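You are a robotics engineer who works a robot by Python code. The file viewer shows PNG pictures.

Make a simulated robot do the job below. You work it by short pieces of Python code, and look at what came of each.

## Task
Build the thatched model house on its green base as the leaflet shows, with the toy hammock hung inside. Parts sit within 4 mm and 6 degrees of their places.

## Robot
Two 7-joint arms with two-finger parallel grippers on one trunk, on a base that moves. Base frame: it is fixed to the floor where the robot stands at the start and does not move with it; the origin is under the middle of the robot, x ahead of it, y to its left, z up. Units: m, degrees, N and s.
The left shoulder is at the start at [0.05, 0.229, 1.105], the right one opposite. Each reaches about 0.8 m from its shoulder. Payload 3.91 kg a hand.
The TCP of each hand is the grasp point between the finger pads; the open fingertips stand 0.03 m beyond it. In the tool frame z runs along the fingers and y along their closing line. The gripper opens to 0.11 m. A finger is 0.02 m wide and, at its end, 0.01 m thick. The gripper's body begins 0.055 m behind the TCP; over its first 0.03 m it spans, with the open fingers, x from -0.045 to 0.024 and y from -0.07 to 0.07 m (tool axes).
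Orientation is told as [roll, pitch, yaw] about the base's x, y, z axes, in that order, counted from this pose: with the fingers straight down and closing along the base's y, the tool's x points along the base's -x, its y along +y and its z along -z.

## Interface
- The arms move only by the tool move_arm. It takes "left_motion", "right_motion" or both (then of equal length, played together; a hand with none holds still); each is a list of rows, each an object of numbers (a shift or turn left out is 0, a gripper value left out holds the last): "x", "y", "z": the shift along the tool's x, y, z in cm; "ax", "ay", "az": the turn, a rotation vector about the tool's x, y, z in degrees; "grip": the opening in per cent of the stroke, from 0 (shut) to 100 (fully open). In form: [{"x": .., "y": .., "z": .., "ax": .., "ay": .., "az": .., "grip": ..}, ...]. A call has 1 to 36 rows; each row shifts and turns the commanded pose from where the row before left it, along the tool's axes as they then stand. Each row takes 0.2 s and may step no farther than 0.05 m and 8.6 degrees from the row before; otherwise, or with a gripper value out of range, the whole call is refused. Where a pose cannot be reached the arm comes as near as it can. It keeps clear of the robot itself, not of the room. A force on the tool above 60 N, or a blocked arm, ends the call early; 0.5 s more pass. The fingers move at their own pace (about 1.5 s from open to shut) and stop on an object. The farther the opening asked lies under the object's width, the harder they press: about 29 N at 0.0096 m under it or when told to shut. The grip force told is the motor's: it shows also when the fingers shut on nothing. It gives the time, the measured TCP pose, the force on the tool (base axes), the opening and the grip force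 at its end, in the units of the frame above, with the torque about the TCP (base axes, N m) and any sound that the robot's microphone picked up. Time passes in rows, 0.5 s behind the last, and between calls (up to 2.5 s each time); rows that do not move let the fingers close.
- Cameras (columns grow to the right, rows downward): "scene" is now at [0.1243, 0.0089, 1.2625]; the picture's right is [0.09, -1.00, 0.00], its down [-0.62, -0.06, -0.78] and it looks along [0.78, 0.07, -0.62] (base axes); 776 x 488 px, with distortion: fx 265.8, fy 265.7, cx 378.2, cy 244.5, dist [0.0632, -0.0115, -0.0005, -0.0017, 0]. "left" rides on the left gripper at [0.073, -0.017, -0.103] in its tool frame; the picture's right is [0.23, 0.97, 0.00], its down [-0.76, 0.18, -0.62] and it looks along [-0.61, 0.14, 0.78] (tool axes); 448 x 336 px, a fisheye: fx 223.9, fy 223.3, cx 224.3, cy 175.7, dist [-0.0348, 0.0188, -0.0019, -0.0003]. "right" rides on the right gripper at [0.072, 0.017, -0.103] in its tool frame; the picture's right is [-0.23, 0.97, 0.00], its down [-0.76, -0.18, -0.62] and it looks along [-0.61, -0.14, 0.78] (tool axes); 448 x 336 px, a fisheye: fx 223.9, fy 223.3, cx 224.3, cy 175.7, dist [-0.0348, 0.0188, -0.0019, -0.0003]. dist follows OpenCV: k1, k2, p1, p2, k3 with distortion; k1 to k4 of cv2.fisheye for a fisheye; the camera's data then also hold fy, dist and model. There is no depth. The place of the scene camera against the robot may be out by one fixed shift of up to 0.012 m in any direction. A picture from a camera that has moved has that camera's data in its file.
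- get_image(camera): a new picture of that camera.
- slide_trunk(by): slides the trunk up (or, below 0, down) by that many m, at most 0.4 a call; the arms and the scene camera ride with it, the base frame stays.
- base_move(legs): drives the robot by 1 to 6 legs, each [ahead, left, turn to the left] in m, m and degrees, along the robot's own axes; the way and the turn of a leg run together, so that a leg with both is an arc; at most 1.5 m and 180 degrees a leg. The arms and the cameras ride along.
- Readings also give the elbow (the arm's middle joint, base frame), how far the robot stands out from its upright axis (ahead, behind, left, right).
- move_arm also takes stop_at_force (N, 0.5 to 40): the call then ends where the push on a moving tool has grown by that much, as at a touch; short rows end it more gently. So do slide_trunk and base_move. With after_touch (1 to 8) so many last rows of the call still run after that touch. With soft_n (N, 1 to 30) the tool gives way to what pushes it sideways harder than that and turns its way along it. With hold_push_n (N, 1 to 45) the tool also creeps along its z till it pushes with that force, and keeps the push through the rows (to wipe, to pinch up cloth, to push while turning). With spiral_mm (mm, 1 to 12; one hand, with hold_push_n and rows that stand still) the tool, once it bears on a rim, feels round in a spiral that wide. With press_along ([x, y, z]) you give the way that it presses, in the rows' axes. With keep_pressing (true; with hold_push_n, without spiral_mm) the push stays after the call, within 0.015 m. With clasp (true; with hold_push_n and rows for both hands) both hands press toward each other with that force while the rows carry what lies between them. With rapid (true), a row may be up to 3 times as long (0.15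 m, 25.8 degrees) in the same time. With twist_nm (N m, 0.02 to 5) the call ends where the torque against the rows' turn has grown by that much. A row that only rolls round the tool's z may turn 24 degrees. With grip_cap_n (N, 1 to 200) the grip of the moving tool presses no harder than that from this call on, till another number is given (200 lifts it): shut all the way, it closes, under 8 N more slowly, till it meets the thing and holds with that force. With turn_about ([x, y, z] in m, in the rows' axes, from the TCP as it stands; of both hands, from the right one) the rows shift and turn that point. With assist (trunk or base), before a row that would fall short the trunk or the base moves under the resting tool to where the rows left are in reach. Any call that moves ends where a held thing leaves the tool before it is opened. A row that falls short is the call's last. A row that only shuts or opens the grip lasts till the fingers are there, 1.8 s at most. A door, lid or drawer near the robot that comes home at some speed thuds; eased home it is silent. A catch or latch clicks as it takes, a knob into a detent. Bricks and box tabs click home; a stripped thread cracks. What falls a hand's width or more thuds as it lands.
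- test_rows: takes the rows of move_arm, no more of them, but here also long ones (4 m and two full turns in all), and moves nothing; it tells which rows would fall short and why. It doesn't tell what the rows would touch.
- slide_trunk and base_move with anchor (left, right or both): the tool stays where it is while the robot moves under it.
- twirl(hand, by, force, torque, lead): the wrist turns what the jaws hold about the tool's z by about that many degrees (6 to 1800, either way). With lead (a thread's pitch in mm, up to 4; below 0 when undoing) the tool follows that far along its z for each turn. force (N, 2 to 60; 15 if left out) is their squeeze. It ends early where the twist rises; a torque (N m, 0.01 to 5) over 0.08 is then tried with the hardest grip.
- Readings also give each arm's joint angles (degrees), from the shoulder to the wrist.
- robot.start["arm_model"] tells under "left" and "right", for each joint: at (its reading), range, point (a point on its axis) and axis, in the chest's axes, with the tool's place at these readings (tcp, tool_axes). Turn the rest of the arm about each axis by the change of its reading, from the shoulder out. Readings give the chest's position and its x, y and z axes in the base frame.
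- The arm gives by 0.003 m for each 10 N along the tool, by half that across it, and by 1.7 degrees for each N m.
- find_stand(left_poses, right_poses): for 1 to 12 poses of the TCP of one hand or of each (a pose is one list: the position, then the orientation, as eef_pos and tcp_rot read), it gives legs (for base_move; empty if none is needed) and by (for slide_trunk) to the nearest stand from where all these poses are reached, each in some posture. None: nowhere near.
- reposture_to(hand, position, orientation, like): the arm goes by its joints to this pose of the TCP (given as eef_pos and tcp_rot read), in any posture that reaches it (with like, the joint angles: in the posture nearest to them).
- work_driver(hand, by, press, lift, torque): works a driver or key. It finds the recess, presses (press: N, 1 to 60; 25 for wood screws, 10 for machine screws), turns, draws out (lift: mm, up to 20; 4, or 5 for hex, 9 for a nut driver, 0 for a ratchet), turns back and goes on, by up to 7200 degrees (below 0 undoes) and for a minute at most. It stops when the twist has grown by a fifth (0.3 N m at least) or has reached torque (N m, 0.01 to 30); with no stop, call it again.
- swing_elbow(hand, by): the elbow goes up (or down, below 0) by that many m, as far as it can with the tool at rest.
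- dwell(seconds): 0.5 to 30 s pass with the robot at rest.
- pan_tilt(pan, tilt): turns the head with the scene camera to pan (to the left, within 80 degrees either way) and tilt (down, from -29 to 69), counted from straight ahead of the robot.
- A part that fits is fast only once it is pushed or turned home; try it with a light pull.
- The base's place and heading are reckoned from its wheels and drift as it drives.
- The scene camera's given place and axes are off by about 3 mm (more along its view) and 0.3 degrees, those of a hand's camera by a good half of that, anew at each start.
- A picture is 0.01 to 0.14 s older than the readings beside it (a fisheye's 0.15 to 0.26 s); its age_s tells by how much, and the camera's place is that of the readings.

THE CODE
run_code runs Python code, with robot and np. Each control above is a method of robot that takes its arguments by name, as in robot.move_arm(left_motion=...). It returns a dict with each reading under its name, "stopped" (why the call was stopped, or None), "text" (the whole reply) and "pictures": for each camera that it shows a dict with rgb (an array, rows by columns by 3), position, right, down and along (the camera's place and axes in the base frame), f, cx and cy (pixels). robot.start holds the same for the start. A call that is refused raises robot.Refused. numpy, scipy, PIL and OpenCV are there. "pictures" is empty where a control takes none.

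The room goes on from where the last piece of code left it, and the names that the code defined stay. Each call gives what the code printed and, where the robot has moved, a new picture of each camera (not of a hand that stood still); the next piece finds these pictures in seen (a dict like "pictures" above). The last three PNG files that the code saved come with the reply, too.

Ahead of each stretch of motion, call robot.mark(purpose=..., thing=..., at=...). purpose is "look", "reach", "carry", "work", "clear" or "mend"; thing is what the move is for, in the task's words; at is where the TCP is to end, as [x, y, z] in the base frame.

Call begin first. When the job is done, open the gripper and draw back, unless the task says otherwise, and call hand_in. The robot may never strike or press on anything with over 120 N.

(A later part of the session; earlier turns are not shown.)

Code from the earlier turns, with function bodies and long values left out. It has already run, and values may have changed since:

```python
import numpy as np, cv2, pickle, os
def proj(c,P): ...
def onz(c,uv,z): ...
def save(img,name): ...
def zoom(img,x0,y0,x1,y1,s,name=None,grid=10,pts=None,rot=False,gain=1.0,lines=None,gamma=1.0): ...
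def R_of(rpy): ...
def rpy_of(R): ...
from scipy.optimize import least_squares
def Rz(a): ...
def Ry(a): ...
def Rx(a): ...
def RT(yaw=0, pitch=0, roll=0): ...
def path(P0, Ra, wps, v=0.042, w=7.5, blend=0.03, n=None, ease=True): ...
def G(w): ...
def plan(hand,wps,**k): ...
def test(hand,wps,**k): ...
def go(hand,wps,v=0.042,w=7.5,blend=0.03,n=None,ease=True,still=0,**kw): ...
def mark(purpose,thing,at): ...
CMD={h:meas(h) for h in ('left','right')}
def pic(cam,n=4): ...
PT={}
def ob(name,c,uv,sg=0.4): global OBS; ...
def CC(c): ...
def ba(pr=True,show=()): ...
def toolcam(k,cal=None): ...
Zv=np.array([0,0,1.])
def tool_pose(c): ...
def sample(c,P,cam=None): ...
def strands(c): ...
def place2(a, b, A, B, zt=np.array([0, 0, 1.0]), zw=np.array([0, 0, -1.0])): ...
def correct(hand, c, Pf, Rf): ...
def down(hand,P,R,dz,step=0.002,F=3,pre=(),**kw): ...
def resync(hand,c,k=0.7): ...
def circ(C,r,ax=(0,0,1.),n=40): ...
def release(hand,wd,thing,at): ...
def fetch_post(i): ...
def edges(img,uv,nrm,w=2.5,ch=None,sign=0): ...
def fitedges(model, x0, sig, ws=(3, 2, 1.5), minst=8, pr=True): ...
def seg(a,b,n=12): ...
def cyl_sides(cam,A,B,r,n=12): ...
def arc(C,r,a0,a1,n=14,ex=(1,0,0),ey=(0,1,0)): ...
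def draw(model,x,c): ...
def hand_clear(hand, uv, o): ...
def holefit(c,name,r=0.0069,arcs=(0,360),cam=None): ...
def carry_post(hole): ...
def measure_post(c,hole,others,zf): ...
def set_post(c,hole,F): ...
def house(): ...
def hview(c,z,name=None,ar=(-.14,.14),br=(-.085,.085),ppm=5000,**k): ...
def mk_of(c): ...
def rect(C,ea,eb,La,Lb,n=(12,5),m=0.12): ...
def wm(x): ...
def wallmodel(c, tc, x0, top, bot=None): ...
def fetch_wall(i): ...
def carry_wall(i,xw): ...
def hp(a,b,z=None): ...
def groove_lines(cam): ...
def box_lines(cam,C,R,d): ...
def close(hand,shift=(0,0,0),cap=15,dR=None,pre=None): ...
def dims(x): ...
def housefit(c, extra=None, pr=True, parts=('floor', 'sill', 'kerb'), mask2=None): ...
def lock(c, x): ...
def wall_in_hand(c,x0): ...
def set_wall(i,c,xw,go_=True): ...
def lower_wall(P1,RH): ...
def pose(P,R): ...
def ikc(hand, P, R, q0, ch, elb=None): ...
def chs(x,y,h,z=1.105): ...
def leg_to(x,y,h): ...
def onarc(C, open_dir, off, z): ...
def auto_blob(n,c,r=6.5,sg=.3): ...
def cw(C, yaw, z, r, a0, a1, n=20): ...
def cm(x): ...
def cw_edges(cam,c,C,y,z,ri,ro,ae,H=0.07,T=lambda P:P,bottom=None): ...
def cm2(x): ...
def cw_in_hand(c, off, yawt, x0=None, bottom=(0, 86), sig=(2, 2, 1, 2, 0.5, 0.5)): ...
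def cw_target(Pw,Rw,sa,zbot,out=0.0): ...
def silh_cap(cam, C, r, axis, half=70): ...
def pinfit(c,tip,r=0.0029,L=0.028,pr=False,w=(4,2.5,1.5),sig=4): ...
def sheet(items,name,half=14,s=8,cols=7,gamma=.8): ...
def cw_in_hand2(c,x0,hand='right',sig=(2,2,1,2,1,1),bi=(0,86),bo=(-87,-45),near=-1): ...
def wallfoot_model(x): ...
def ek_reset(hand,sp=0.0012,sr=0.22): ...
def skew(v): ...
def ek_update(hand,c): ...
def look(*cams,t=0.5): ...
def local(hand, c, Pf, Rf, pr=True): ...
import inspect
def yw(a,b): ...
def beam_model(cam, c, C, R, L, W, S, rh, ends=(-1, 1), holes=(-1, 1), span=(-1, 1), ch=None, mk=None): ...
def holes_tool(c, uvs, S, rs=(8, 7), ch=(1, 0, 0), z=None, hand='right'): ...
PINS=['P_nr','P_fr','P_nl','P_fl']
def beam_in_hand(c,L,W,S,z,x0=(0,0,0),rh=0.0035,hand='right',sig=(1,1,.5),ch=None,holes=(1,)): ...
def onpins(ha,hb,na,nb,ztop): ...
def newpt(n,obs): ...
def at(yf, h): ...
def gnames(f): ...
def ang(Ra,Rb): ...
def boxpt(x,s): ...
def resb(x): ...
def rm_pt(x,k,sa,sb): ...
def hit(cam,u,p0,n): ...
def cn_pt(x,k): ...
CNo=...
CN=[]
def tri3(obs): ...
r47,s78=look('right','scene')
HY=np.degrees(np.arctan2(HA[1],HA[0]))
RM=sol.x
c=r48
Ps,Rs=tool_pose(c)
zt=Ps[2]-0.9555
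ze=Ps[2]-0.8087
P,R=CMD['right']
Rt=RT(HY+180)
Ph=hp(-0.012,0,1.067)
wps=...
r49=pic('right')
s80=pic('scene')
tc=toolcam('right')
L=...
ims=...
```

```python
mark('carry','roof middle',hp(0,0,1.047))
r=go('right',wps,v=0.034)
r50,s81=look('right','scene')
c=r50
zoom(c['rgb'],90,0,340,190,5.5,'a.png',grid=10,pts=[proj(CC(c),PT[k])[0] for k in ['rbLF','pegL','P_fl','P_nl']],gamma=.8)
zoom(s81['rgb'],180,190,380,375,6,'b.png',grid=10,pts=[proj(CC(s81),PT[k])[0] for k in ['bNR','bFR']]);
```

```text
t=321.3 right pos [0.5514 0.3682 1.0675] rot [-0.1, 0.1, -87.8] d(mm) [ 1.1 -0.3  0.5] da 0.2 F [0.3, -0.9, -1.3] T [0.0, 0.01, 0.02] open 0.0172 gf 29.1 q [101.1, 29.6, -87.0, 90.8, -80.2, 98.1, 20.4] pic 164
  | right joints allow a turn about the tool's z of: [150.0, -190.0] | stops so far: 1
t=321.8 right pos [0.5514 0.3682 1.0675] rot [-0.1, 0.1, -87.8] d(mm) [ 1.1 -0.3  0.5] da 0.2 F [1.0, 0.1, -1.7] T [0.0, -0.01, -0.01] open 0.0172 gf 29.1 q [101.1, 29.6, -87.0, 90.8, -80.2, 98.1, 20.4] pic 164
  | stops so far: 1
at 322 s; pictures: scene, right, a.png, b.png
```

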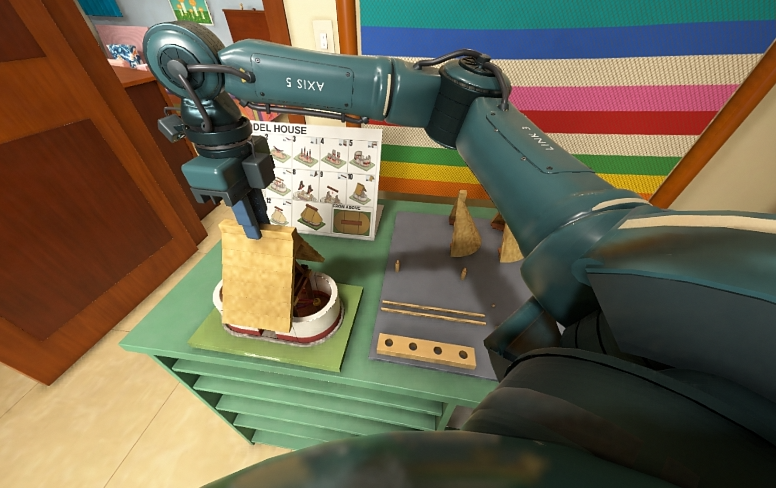

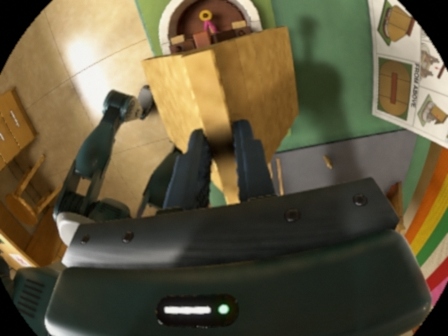

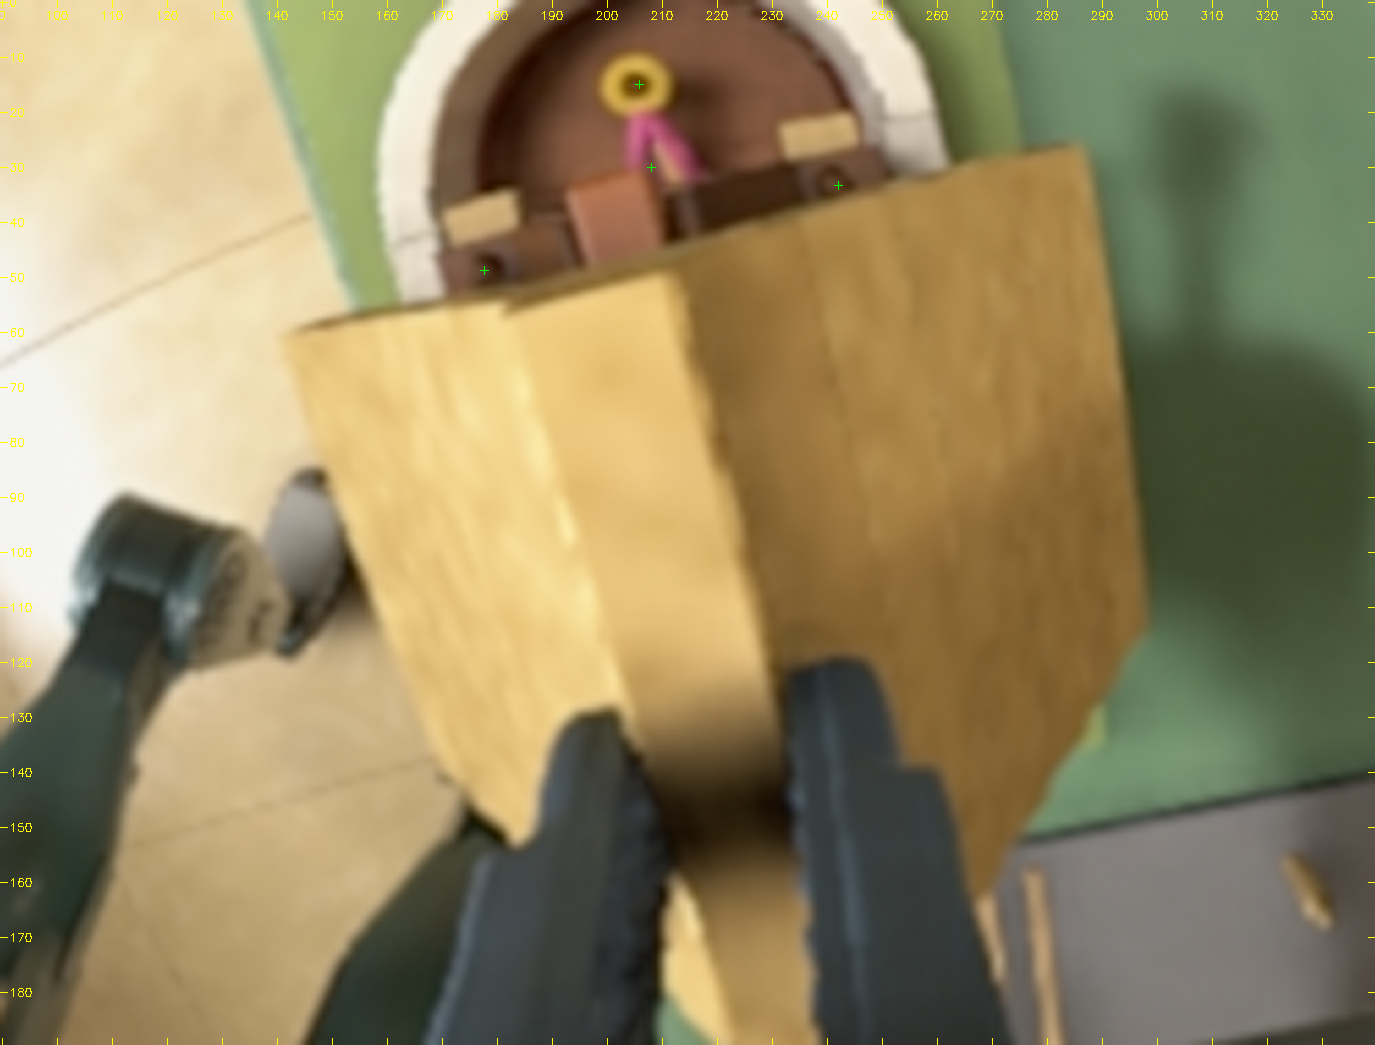

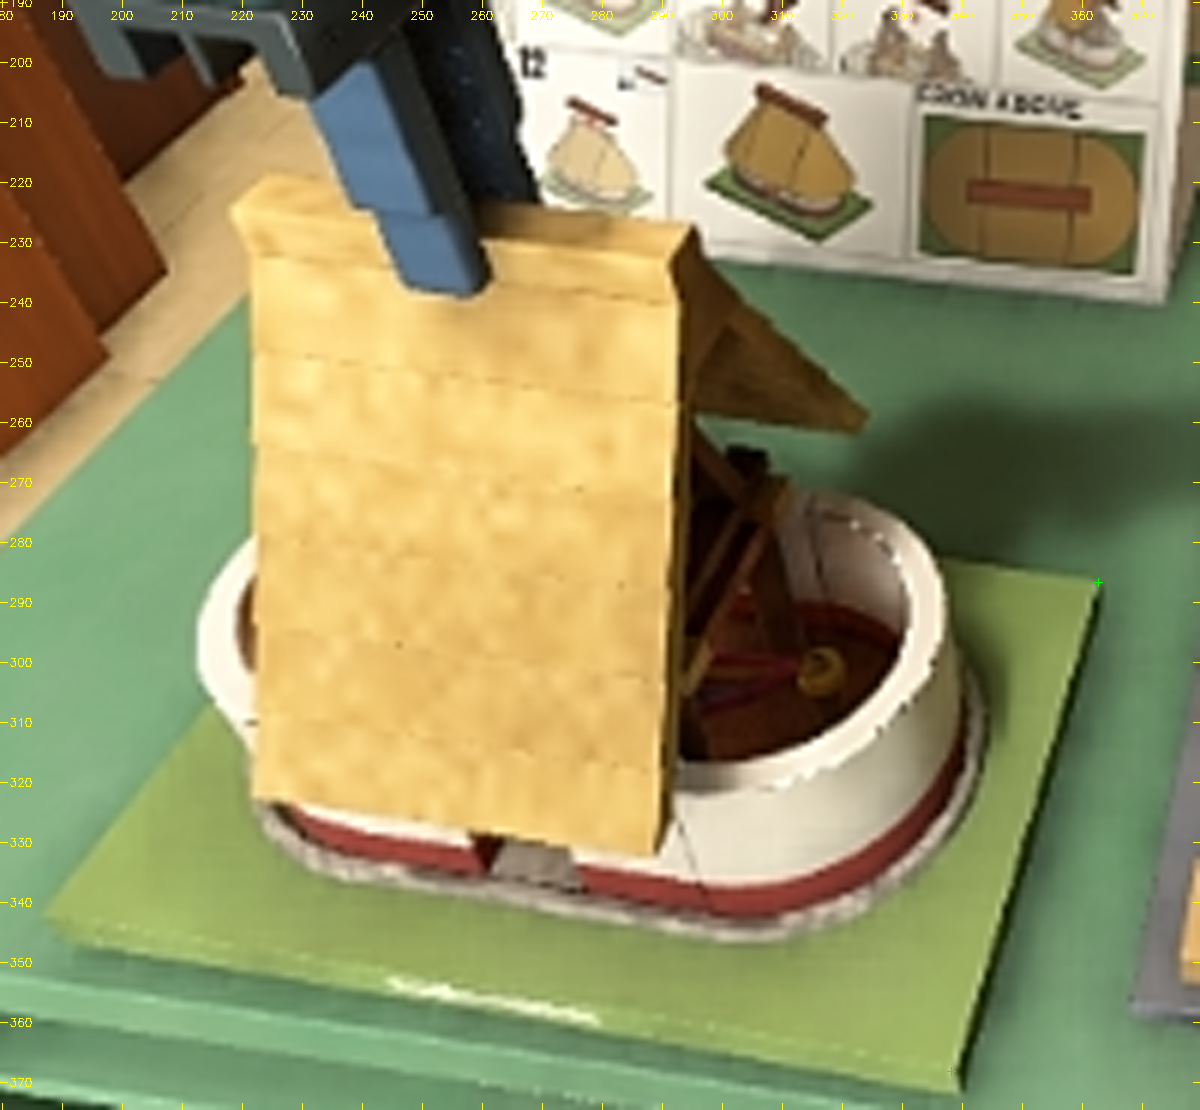

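```python
ob('pegL',c,(205.2,14.9),.5); ob('rbLF',c,(207.8,30.5),.6); ob('P_fl',c,(241.2,32.9),.7); ob('P_nl',c,(178.0,48.5),.7)
auto_blob('ft1',s81,r=7); ob('bNR',s81,(338.3,367.8),.5); ob('bFR',s81,(362.8,286.4),.5)
ba(pr=False); HC,HA,HB=house(); HY=np.degrees(np.arctan2(HA[1],HA[0])); PC=np.mean([PT[k] for k in PINS],0)
tc=toolcam('right'); Ps,Rs=tool_pose(c)
def rm_loc(k,sa,sb):
    b,z={'top':(.008,0),'junc':(.008,.0135),'eave':(.0898,.1468)}[k]; return np.array([sa*.0598,sb*b,z])
def rm_tool(x,k): return x[:3]*1e-3+Rz(x[5])@Ry(x[4])@Rx(x[3])@rm_loc(*k)
Oh=[(('eave',1,-1),(140.8,60.0)),(('eave',-1,-1),(170,140.6)),(('eave',1,1),(287,25.6)),(('eave',-1,1),(298.6,114.3)),(('top',1,-1),(181.8,57)),(('top',1,1),(211.6,49.2))]
Os=[(('eave',1,-1),(221.8,322.6)),(('eave',-1,-1),(289.3,332.0)),(('eave',-1,1),(324.7,259.5)),(('top',1,-1),(218,224.5)),(('top',1,1),(223.3,219)),(('top',-1,-1),(291.3,233)),(('top',-1,1),(295.2,227.3))]
sol=least_squares(lambda x:np.concatenate([proj(tc,rm_tool(x,k))[0]-u for k,u in Oh]+[(proj(CC(s81),Ps+Rs@rm_tool(x,k))[0]-u)*.5 for k,u in Os]),[0,0,17.6,0,0,0]); xh=sol.x
print(xh.round(2),sol.fun.round(1))
Rh=Rz(xh[5])@Ry(xh[4])@Rx(xh[3])
Rf=RT(HY+180)@Rh.T; Pf=np.r_[(HC+PC)[:2]/2,1.0305+0.010]-Rf@(xh[:3]*1e-3)
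print(Pf,rpy_of(Rf)); print(local('right',c,Pf,Rf)[0])
```

```text
ft1 167 [ 0.5 -0.3] 4.0
[-0.21  0.43 18.89 -0.05  0.07 -0.15] [-0.7  0.4  0.4 -0.5  0.2  0.1  0.   0.2  0.4 -0.2 -0.4 -0.1 -0.2 -0.  -0.1  0.7  0.3 -0.7 -0.1 -0.1  0.5 -0.3  0.2  0.3  0.4 -0.1]
[0.5493 0.3806 1.0594] [ -0.0532  -0.0702 -88.0895]
move by [-1.6 12.  -8.4] turn [-0.12 -0.1  -0.11]
[0.549  0.3806 1.0592]
at 322 s; pictures: none, as the robot has not moved
```

```python
P,R=local('right',c,Pf,Rf); P0=CMD['right'][0]
r=down('right',P,R,0.021,step=0.003,F=3,pre=[((P+P0)/2+0.003*Zv,R,None),(P+0.003*Zv,R,None),(P,R,None)])
r51,s82=look('right','scene')
zoom(r51['rgb'],90,0,340,190,5,'a.png',grid=10,pts=[proj(CC(r51),PT[k])[0] for k in ['rbLF','pegL']],gamma=.8)
zoom(s82['rgb'],180,200,380,375,6,'b.png',grid=10,gamma=.6);
```

```text
move by [-1.6 12.  -8.4] turn [-0.12 -0.1  -0.11]
t=324.3 right pos [0.5504 0.3806 1.0501] rot [0.0, 0.0, -88.3] d(mm) [0. 0. 0.] da 0.0 F [-0.4, -0.3, 0.5] T [-0.04, 0.03, 0.01] open 0.0172 gf 29.3 q [99.2, 27.9, -88.0, 89.0, -82.0, 96.2, 20.5] pic 166
STOPPED stopped in row 9 (right hand): the force on the tool changed by as much as was asked; the commanded pose now lies on the row's line, as far along as the tool got
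  | right joints allow a turn about the tool's z of: [150.0, -190.0] | stops so far: 1 | stopped in row 9 (right hand): the force on the tool changed by as much as was asked; the commanded pose now lies on the row's line, as far along as the tool got
t=324.8 right pos [0.5505 0.3806 1.0502] rot [-0.1, 0.0, -88.3] d(mm) [1.5 0.  0.1] da 0.3 F [-0.2, 0.5, 0.0] T [-0.04, 0.03, -0.03] open 0.0172 gf 28.8 q [99.2, 27.9, -88.0, 89.0, -81.9, 96.2, 20.5] pic 166
  | stops so far: 1
at 325 s; pictures: scene, right, a.png, b.png
```

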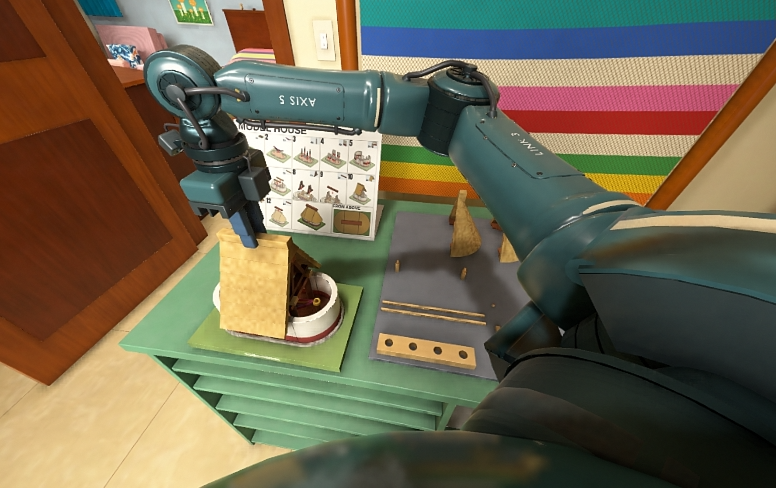

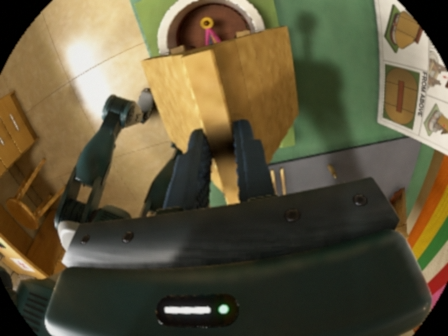

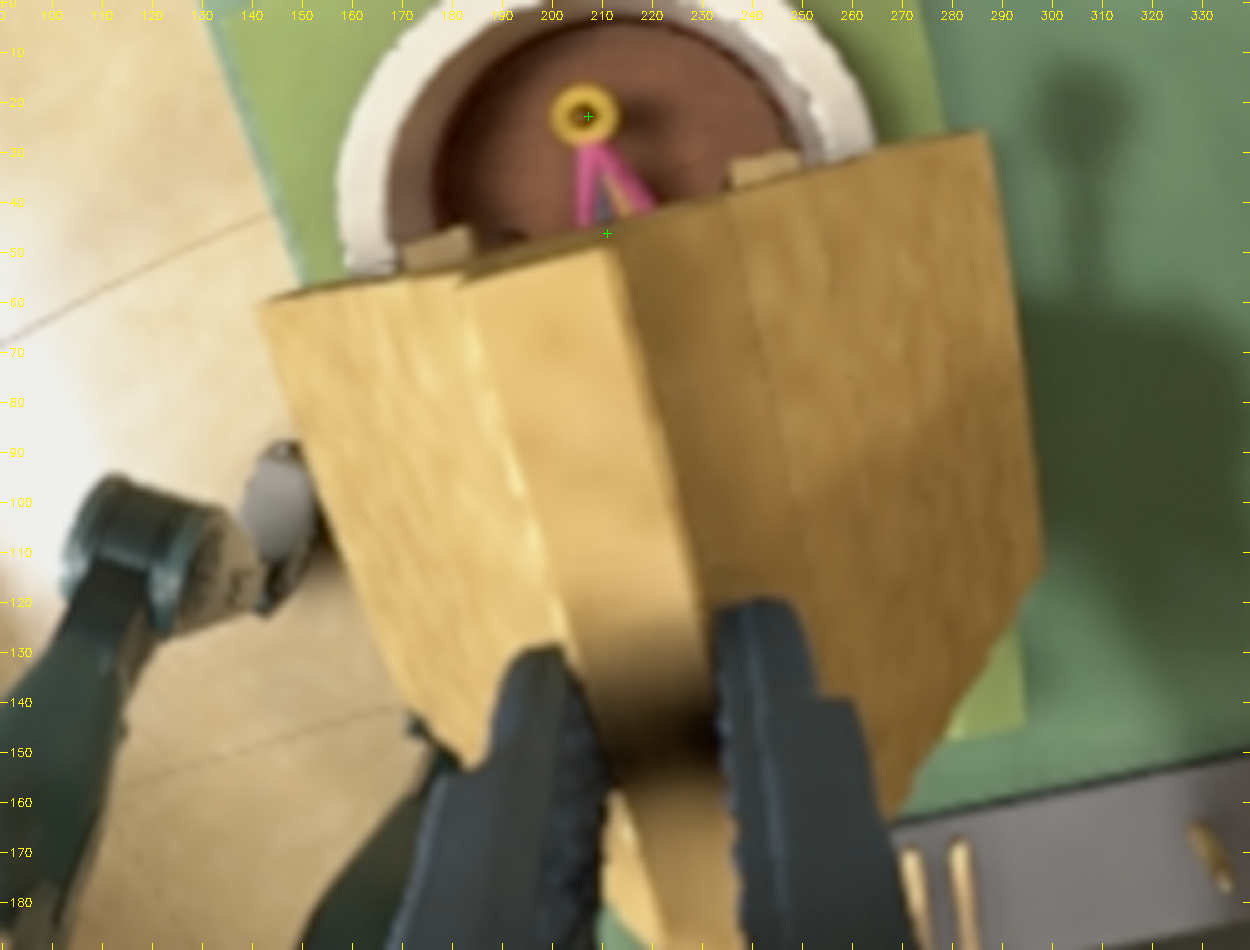

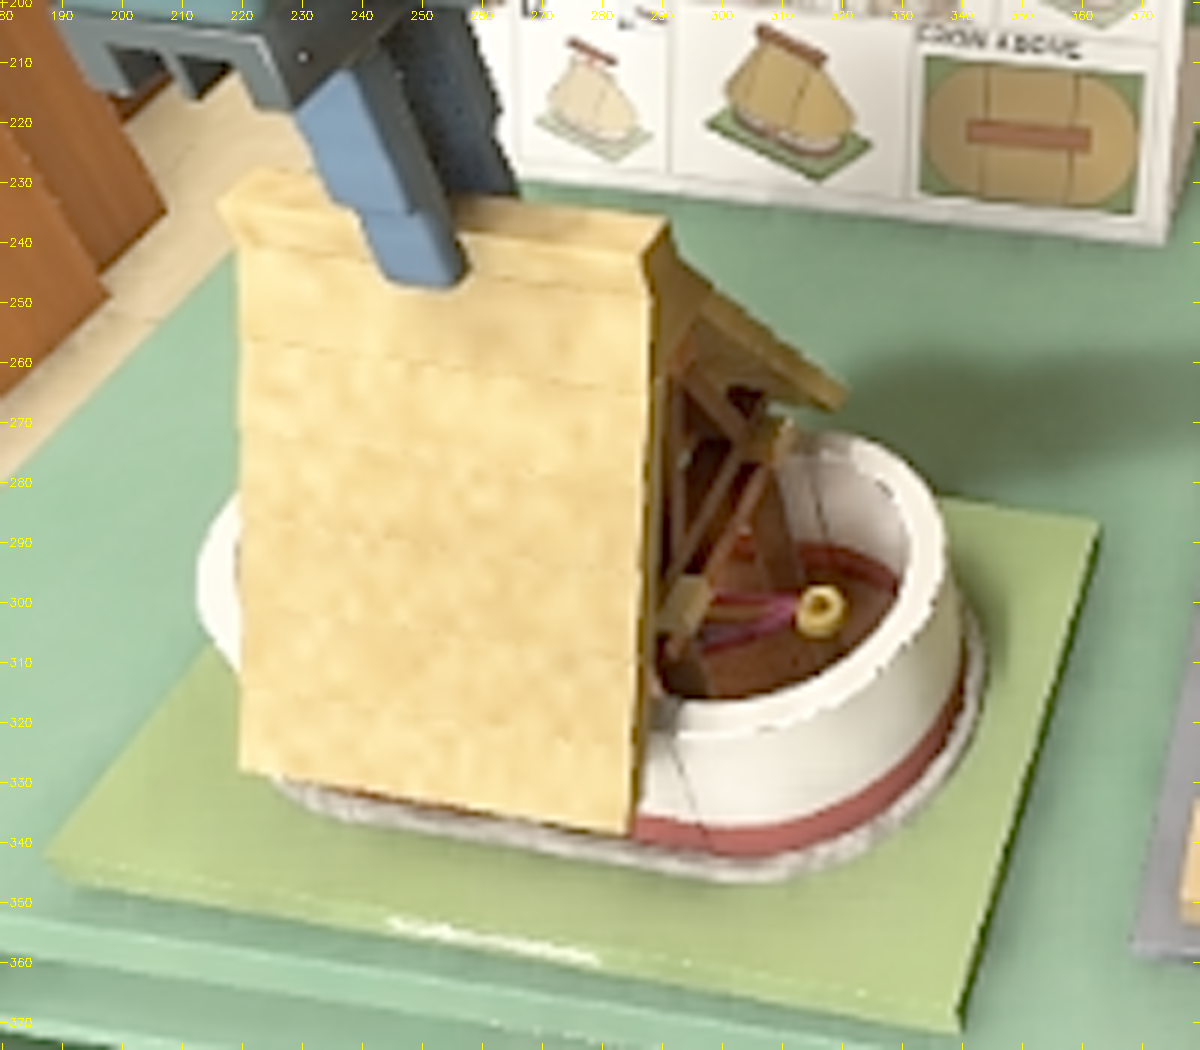

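```python
c=r51
ob('pegL',c,(206.4,22.6),.4); ob('bFR',c,(294.7,144.3),.6)
auto_blob('ft1',s82,r=7); ob('bNR',s82,(338.3,367.8),.5); ob('bFR',s82,(362.8,286.4),.5)
ba(pr=False); HC,HA,HB=house(); HY=np.degrees(np.arctan2(HA[1],HA[0])); PC=np.mean([PT[k] for k in PINS],0)
def hab(X): return (np.array([(X-HC)@HA,(X-HC)@HB,X[2]])*1e3).round(1)
Ps,Rs=tool_pose(c); print('crest centre',hab(Ps+Rs@(xh[:3]*1e-3)),rpy_of(Rs@Rh),HY-180,hab(PC))
cam=CC(c)
L=[proj(cam,arc(hp(.06,0,0.89),r_,-90,90,30,HA,HB)) for r_ in (0.0505,0.0615)]+[proj(cam,seg(hp(.062,s*.027,0.9195),hp(.062,s*.041,0.9195))) for s in(-1,1)]
zoom(c['rgb'],140,0,290,80,9,'a.png',grid=10,lines=L,gamma=.8)
cam=CC(s82); W=lambda k:hp(0,0,1.0312)+RT(HY+180)@rm_loc(*k)
L=[proj(cam,seg(W(('eave',1,-1)),W(('eave',-1,-1)))),proj(cam,seg(W(('top',1,-1)),W(('top',-1,-1)))),proj(cam,seg(W(('top',1,1)),W(('top',-1,1)))),proj(cam,seg(W(('junc',-1,1)),W(('eave',-1,1)))),proj(cam,seg(W(('junc',-1,-1)),W(('eave',-1,-1)))),proj(cam,seg(W(('junc',1,-1)),W(('eave',1,-1))))]+[proj(cam,arc(hp(-.06,0,0.89),r_,-90,90,30,-HA,HB)) for r_ in (0.0505,0.0615)]
zoom(s82['rgb'],205,220,350,350,8,'b.png',grid=10,lines=L);
```

```text
ft1 169 [ 0.4 -0.2] 4.0
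crest centre [  -0.4    0.4 1030. ] [ -0.1343   0.0444 -88.2364] -87.8867204791163 [ -0.1  -0.1 930.1]
at 325 s; pictures: a.png, b.png
```

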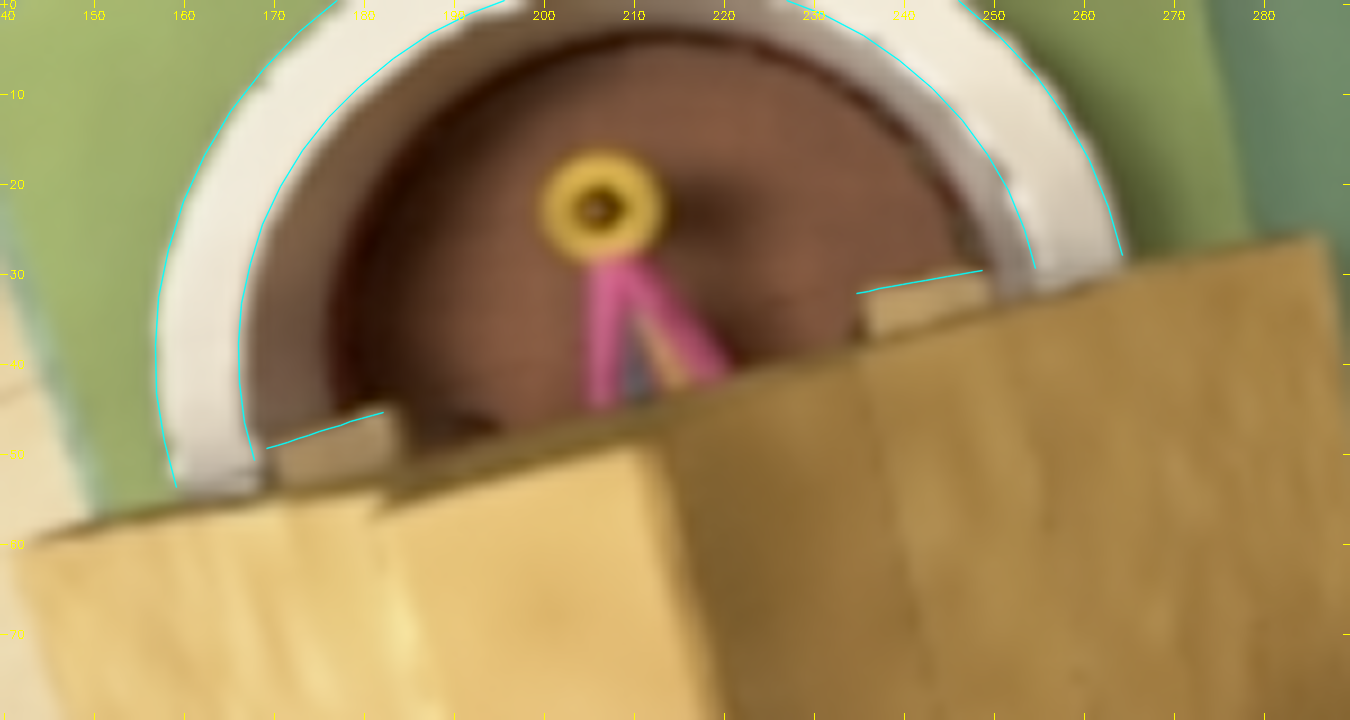

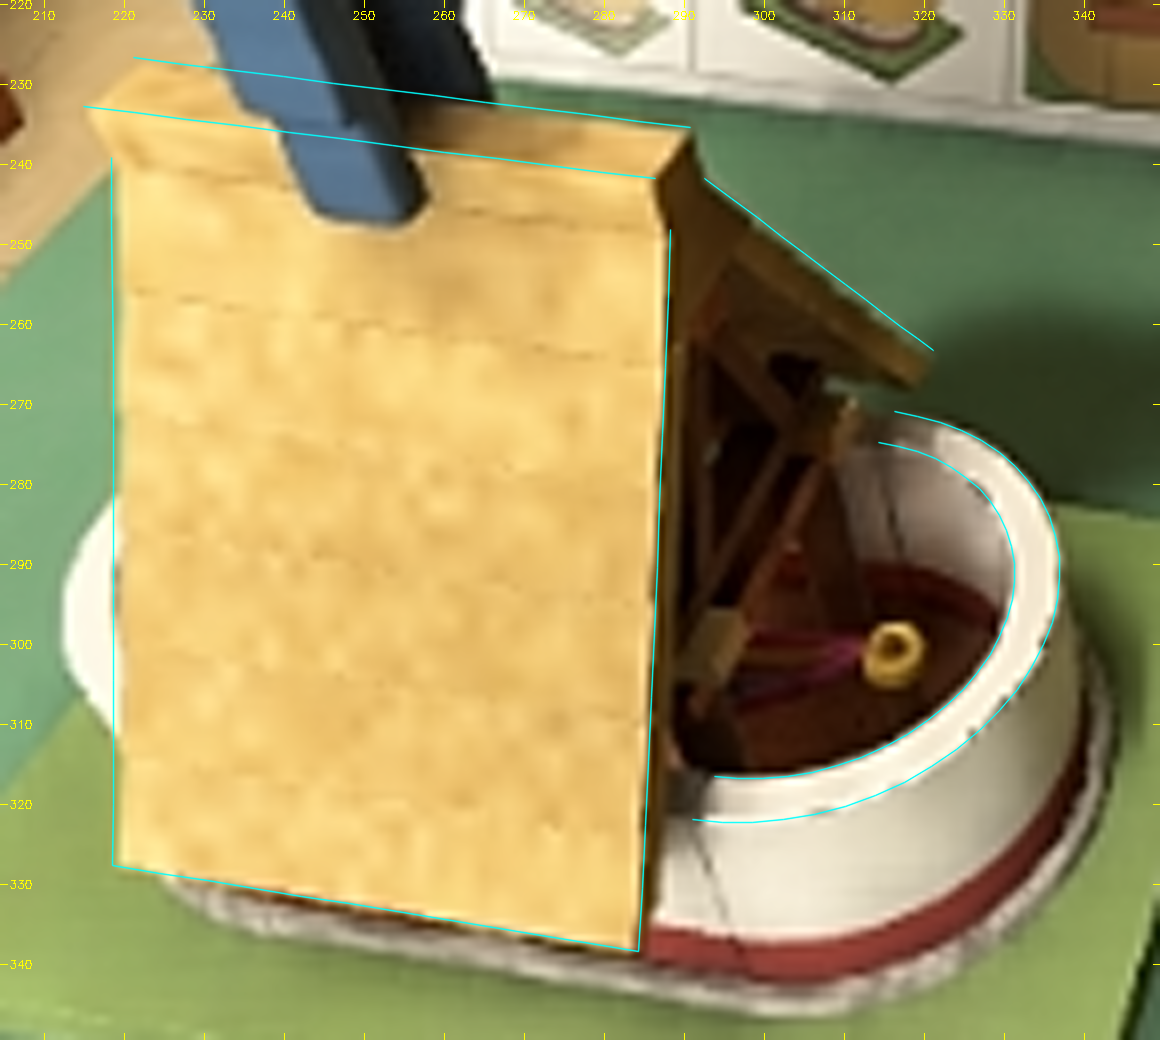

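```python
CNo[0]+=[(s78,'eaveN',(450.3,255.6)),(s78,'topFL',(459.3,188.8)),(s78,'topFR',(466.8,189.4)),(r47,'eaveN',(242.2,145.2))]
CNo[1]+=[(s78,'eaveN',(500.0,261.6)),(s78,'topFL',(510.6,192.3)),(s78,'topFR',(518.3,192.8))]
for i,O in enumerate(CNo):
    sol=least_squares(lambda x:np.r_[np.concatenate([proj(CC(cc),cn_pt(x,k))[0]-u for cc,k,u in O]),(x[3]-0.09)*500,(x[4]-0.9555)*1000,(x[2]-93)*.3],CN[i],x_scale=[1e-3,1e-3,1]+[1e-3]*3); CN[i]=sol.x; print(sol.x.round(4),sol.fun.round(1))
P,R=CMD['right']; g=G(0.034)
x_=CN[0]; Rc1=RT(x_[2]); Pg=np.r_[x_[:2],0.975]-Rz(x_[2])[:,0]*0.013
wps=[(np.r_[P[:2],1.095],R,G(0.032)),(np.array([0.66,0.24,1.10]),RT(225),g),(np.array([0.80,0.09,1.07]),RT(135),g),(np.r_[Pg[:2]+[-0.006,0.003],1.025],Rc1,g),(Pg,Rc1,g)]
print(test('right',wps)['text'])
release('right',0.032,'roof middle',np.r_[P[:2],1.095])
mark('reach','roof end',Pg)
r=go('right',wps,blend=0.02)
r52,s83=look('right','scene')
c=r52
zoom(c['rgb'],60,0,400,230,4,'a.png',grid=10,gamma=.8)
cam=CC(s83)
L=[proj(cam,seg(W(('eave',1,-1)),W(('eave',-1,-1)))),proj(cam,seg(W(('top',1,-1)),W(('top',-1,-1)))),proj(cam,seg(W(('top',1,1)),W(('top',-1,1)))),proj(cam,seg(W(('junc',-1,1)),W(('eave',-1,1)))),proj(cam,seg(W(('junc',-1,-1)),W(('eave',-1,-1)))),proj(cam,seg(W(('junc',1,-1)),W(('eave',1,-1))))]
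zoom(s83['rgb'],205,220,350,350,8,'b.png',grid=10,lines=L);
```

```text
[ 0.8984  0.0414 93.7621  0.0896  0.9553  0.0183] [ 0.2 -0.2  0.3 -0.3 -0.1  0.4 -0.1  0.1  0.5 -0.3  0.5 -0.4 -0.   0.1 -0.2 -0.1 -0.3 -0.1 -0.4 -0.4 -0.2 -0.2  0.2]
[ 0.9059 -0.0829 93.7473  0.0897  0.9553  0.0181] [ 0.  -0.3  0.  -0.2  0.2 -0.2 -0.2 -0.1 -0.5 -0.2  0.1  0.   0.1 -0.2 -0.4 -0.5  0.2  0.1  0.3  0.1 -0.2 -0.2  0.2]
28 rows: every row is in reach
every row is in reach
t=331.3 right pos [0.8994 0.0294 0.974 ] rot [0.1, 0.2, 94.1] d(mm) [ 0.1  1.  -1. ] da 0.4 F [-0.2, 0.7, 1.2] T [-0.04, -0.08, -0.01] open 0.034 gf 0.2 q [94.7, 75.0, -95.1, 64.7, -88.7, 90.2, 126.1] pic 168
  | right joints allow a turn about the tool's z of: [40.0, -290.0] | stops so far: 1
t=331.8 right pos [0.8996 0.0309 0.9732] rot [0.1, 0.1, 94.1] d(mm) [ 0.3  2.5 -1.8] da 0.4 F [-0.2, -0.6, -0.3] T [-0.04, 0.0, 0.01] open 0.034 gf 0.0 q [94.8, 75.0, -95.1, 64.8, -88.8, 90.2, 126.2] pic 168
  | stops so far: 1
at 332 s; pictures: scene, right, a.png, b.png
```

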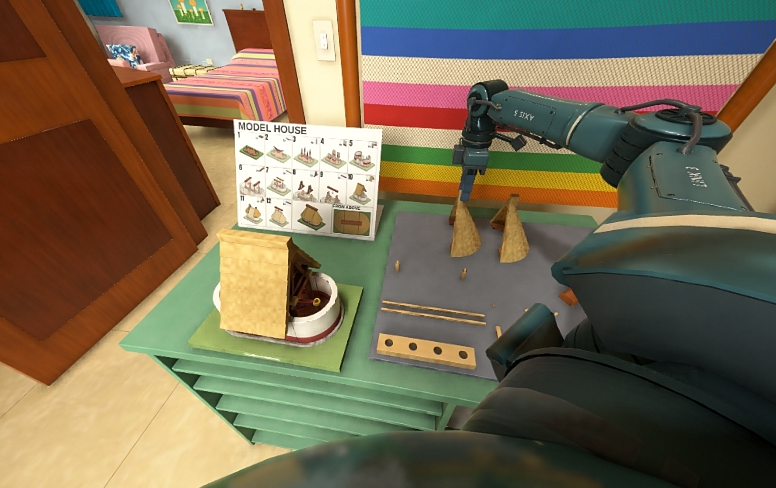

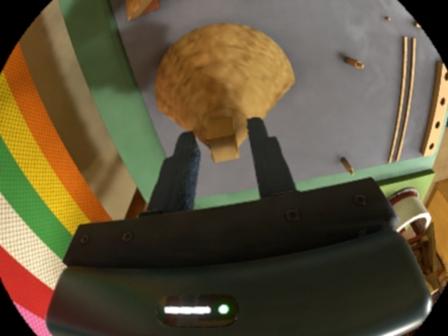

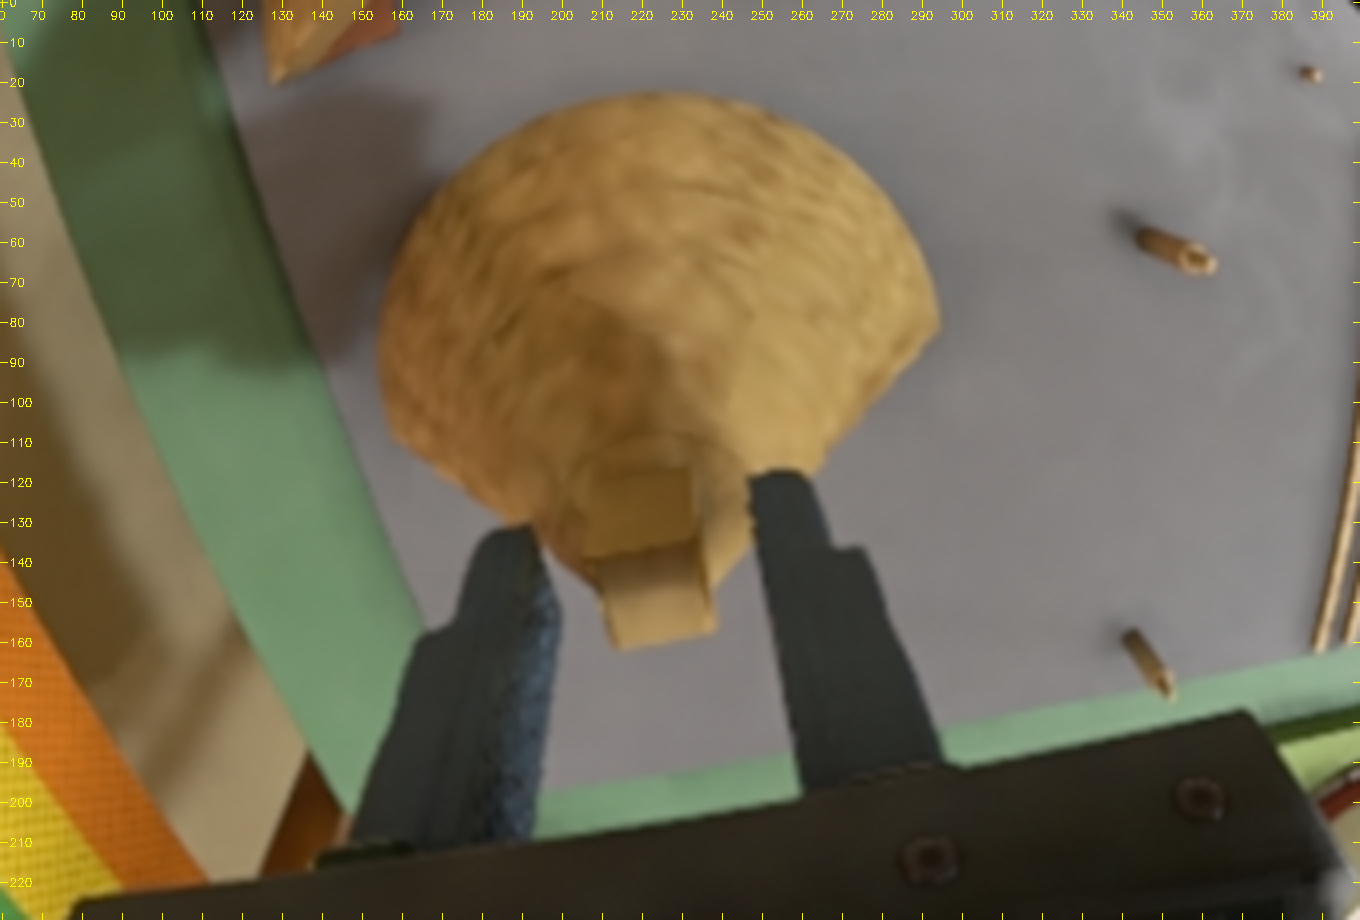

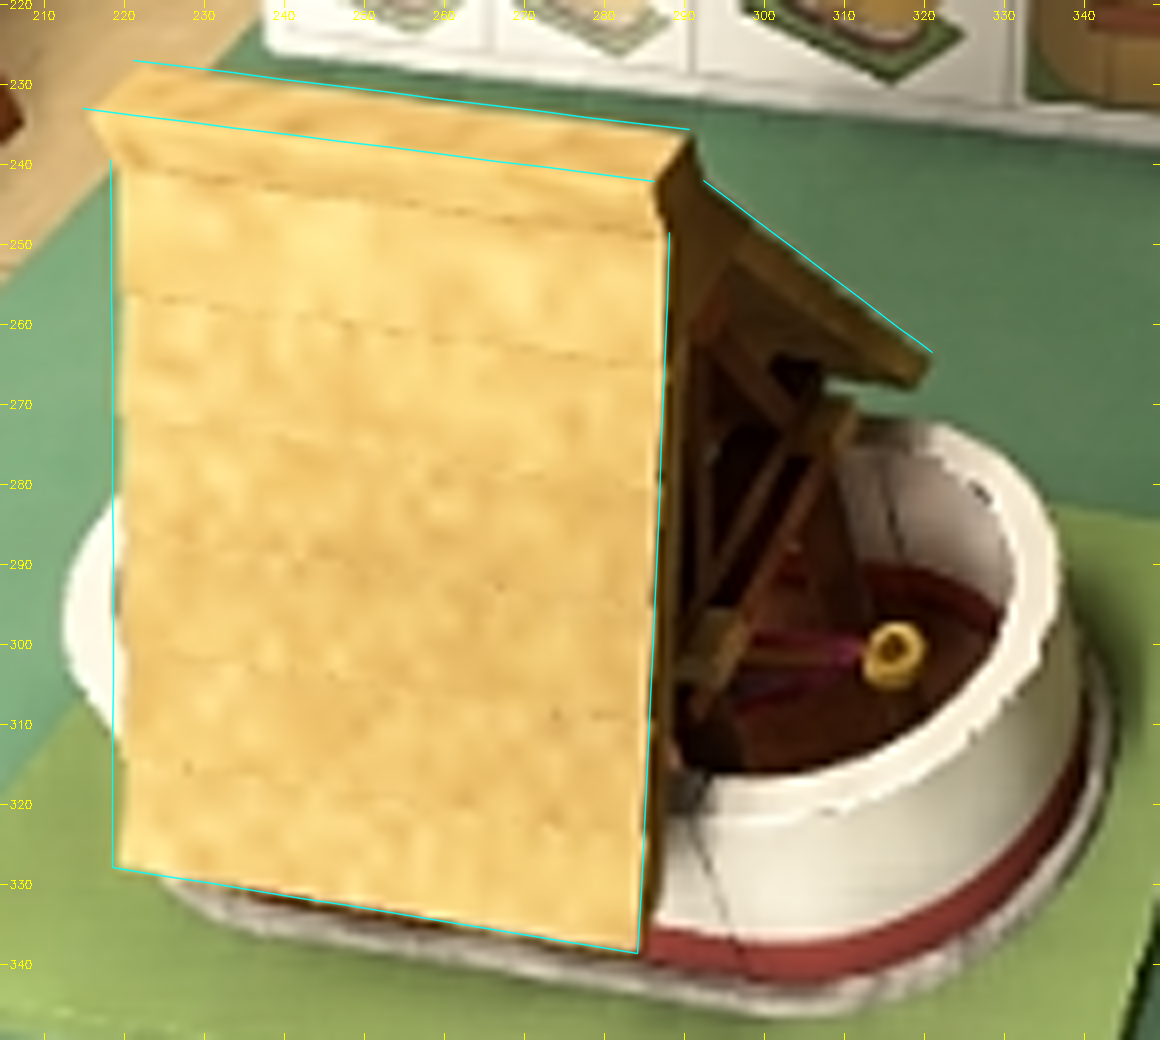

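```python
tc=toolcam('right')
def cone_T(x,s=1):
    # cone frame: origin top of the tab on the flat side, x outward (convex side), z down; s=+1: convex side toward tool +x
    R=Rz(x[5]+(0 if s>0 else 180))@Ry(x[4])@Rx(x[3]); return (lambda p:np.array(p)@R.T+np.array(x[:3])*1e-3),R
def cone_model(c,s=1,arcs=(-88,88),ch=(1,0,-1)):
    mk=mk_of(c)
    def m(x):
        T_,_=cone_T(x,s); o=dict(mask=mk,ch=ch); im=c['rgb']; rr=x[6]*1e-3
        out=[(tc,im,T_(arc([0,0,.1468],rr,arcs[0],arcs[1],60)),o)]
        for sb in(-1,1): out.append((tc,im,T_(seg([0,sb*(.008+(rr-.008)*.97),.0135+.1333*.97],[0,sb*.013,.0217],30)),dict(o,wt=.5)))
        out.append((tc,im,T_(seg([0,-.006,0],[0,.006,0],8)),dict(o,wt=1.5)))
        out.append((tc,im,T_(seg([.002,-.008,0],[.008,-.008,0],5)),dict(o,wt=1)))
        return out
    return m
Ps,Rs=tool_pose(c); zt=Ps[2]-0.9553; ze=zt+0.1468; print(zt)
print('tab',[(onz(tc,u,zt)[0]*1e3).round(1) for u in [(213,162.3),(238.3,157),(205.3,139),(233.8,134)]])
print('eaves',[(onz(tc,u,ze)[0]*1e3).round(1) for u in [(157.8,108),(295,81.3),(228,22.3)]])
m=cone_model(c); xc=fitedges(m,[-10,0.5,zt*1e3,0,0,0,89.7],[3,3,1,.3,.3,2,1],ws=(3,2,1.5))
zoom(c['rgb'],140,10,310,175,7,'a.png',grid=10,lines=draw(m,xc,c),gamma=.8);
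```

```text
0.018482462073873496
tab [array([-11.7,  -8.8,  18.5]), array([-11.3,   8.4,  18.5]), array([ 6.6, -9. , 18.5]), array([ 6. ,  9. , 18.5])]
eaves [array([ -9. , -88.9, 165.3]), array([-12.1,  89.7, 165.3]), array([ 74.6,  23.6, 165.3])]
fit [-11.8   -0.71  18.4   -0.21  -0.     0.46  89.3 ] +- [0.57 0.22 0.84 0.07 0.13 0.25 0.31] res [(60, 0.0), (20, 0.3), (21, -0.1), (8, 0.0), (5, 0.0)]
at 332 s; pictures: a.png
```

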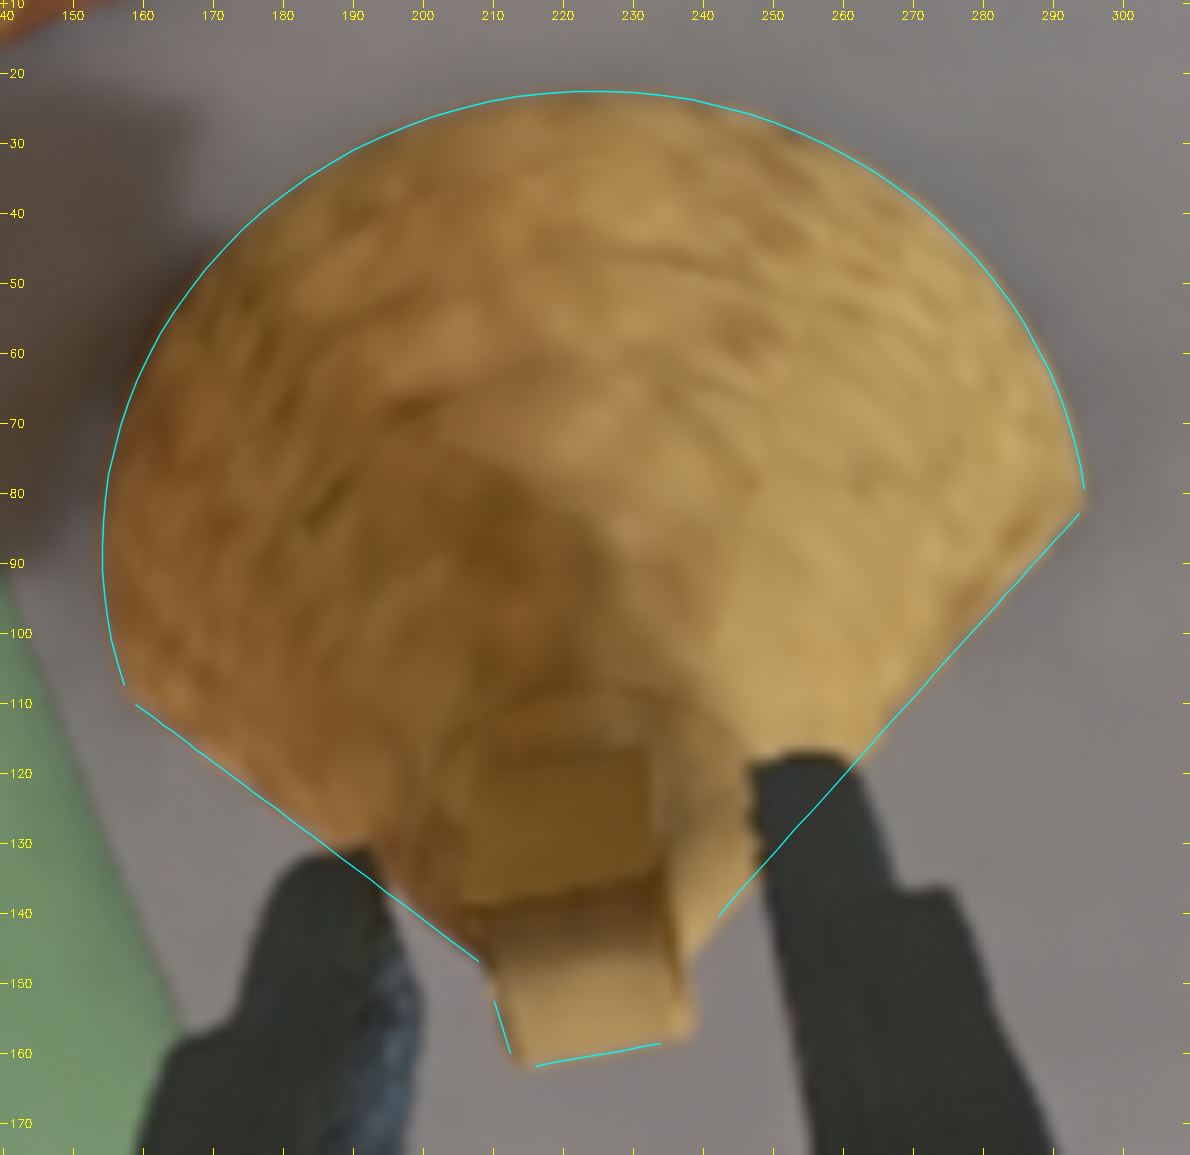

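```python
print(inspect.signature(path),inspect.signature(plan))
from scipy.spatial import cKDTree
def roof_cloud(cones=()):
    Q=[]
    for a in np.linspace(-.06,.06,41):
        for t in np.linspace(0,1,50):
            for s in(-1,1): Q.append(hp(a,s*(.009+.081*t),1.0175-.134*t))
        for b in(-.009,0,.009): Q+= [hp(a,b,1.031),hp(a,b,1.024)]
    for sa in(-1,1):
        for th in np.radians(np.linspace(-90,90,60)):
            for r_ in(.0505,.0615): Q.append(hp(sa*(.06+r_*np.cos(th)),r_*np.sin(th),.89))
    return np.array(Q)
def cone_cloud(x0,z0,s=1):
    Q=[[x0+s*r_*np.cos(th),r_*np.sin(th),z0+.0135+(r_-.009)/.081*.1335] for r_ in np.linspace(.009,.09,16) for th in np.radians(np.linspace(-90,90,25))]
    Q+=[[x0+s*r_*np.cos(th),r_*np.sin(th),z0+.147] for r_ in np.linspace(.044,.09,8) for th in np.radians(np.linspace(-90,90,25))]
    return np.array(Q)
KD=cKDTree(roof_cloud()); CQ=cone_cloud(-0.013,0.0184)
P,R=CMD['right']; zt_=1.135
wpsC=[(P+[-0.003,0.002,0.055],R,None),(np.array([0.76,0.13,1.105]),RT(130),None),(hp(-0.11,0.105,zt_),RT(170),None),(hp(0.0,0.092,zt_),RT(188),None),(hp(0.082,0.075,zt_),RT(222),None),(hp(0.112,0.03,zt_),RT(262),None),(hp(0.102,0.0,zt_-0.015),RT(HY+180),None),(hp(0.060+0.013+0.009,0,1.072),RT(HY+180),None)]
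pl=plan('right',wpsC,v=0.034) if 'v' in inspect.signature(plan).parameters else None
print(type(pl),len(pl))
print(test('right',wpsC,v=0.034)['text'])
```

```text
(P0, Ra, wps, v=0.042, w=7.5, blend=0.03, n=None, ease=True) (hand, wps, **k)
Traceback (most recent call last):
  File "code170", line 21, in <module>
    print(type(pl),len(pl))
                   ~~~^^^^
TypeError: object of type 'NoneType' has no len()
at 332 s; pictures: none, as the robot has not moved
```

```python
pl=plan('right',wpsC,v=0.034); print(type(pl),len(pl))
ps=pl if not isinstance(pl,tuple) else pl[0]
def clearance(ps,CQ,KD):
    out=[]
    for q in ps: out.append(round(KD.query(q[0]+CQ@q[1].T)[0].min()*1e3))
    return out
try: print(clearance(ps,CQ,KD))
except Exception as e: print(e,ps[:2])
print(test('right',wpsC,v=0.034)['text'])
```

```text
<class 'tuple'> 2
[326, 316, 298, 277, 258, 240, 223, 200, 169, 135, 104, 77, 56, 47, 40, 31, 24, 20, 26, 34, 40, 45, 42, 39, 38, 36, 32, 23, 14, 9]
30 rows: every row is in reach
every row is in reach
at 332 s; pictures: scene
```

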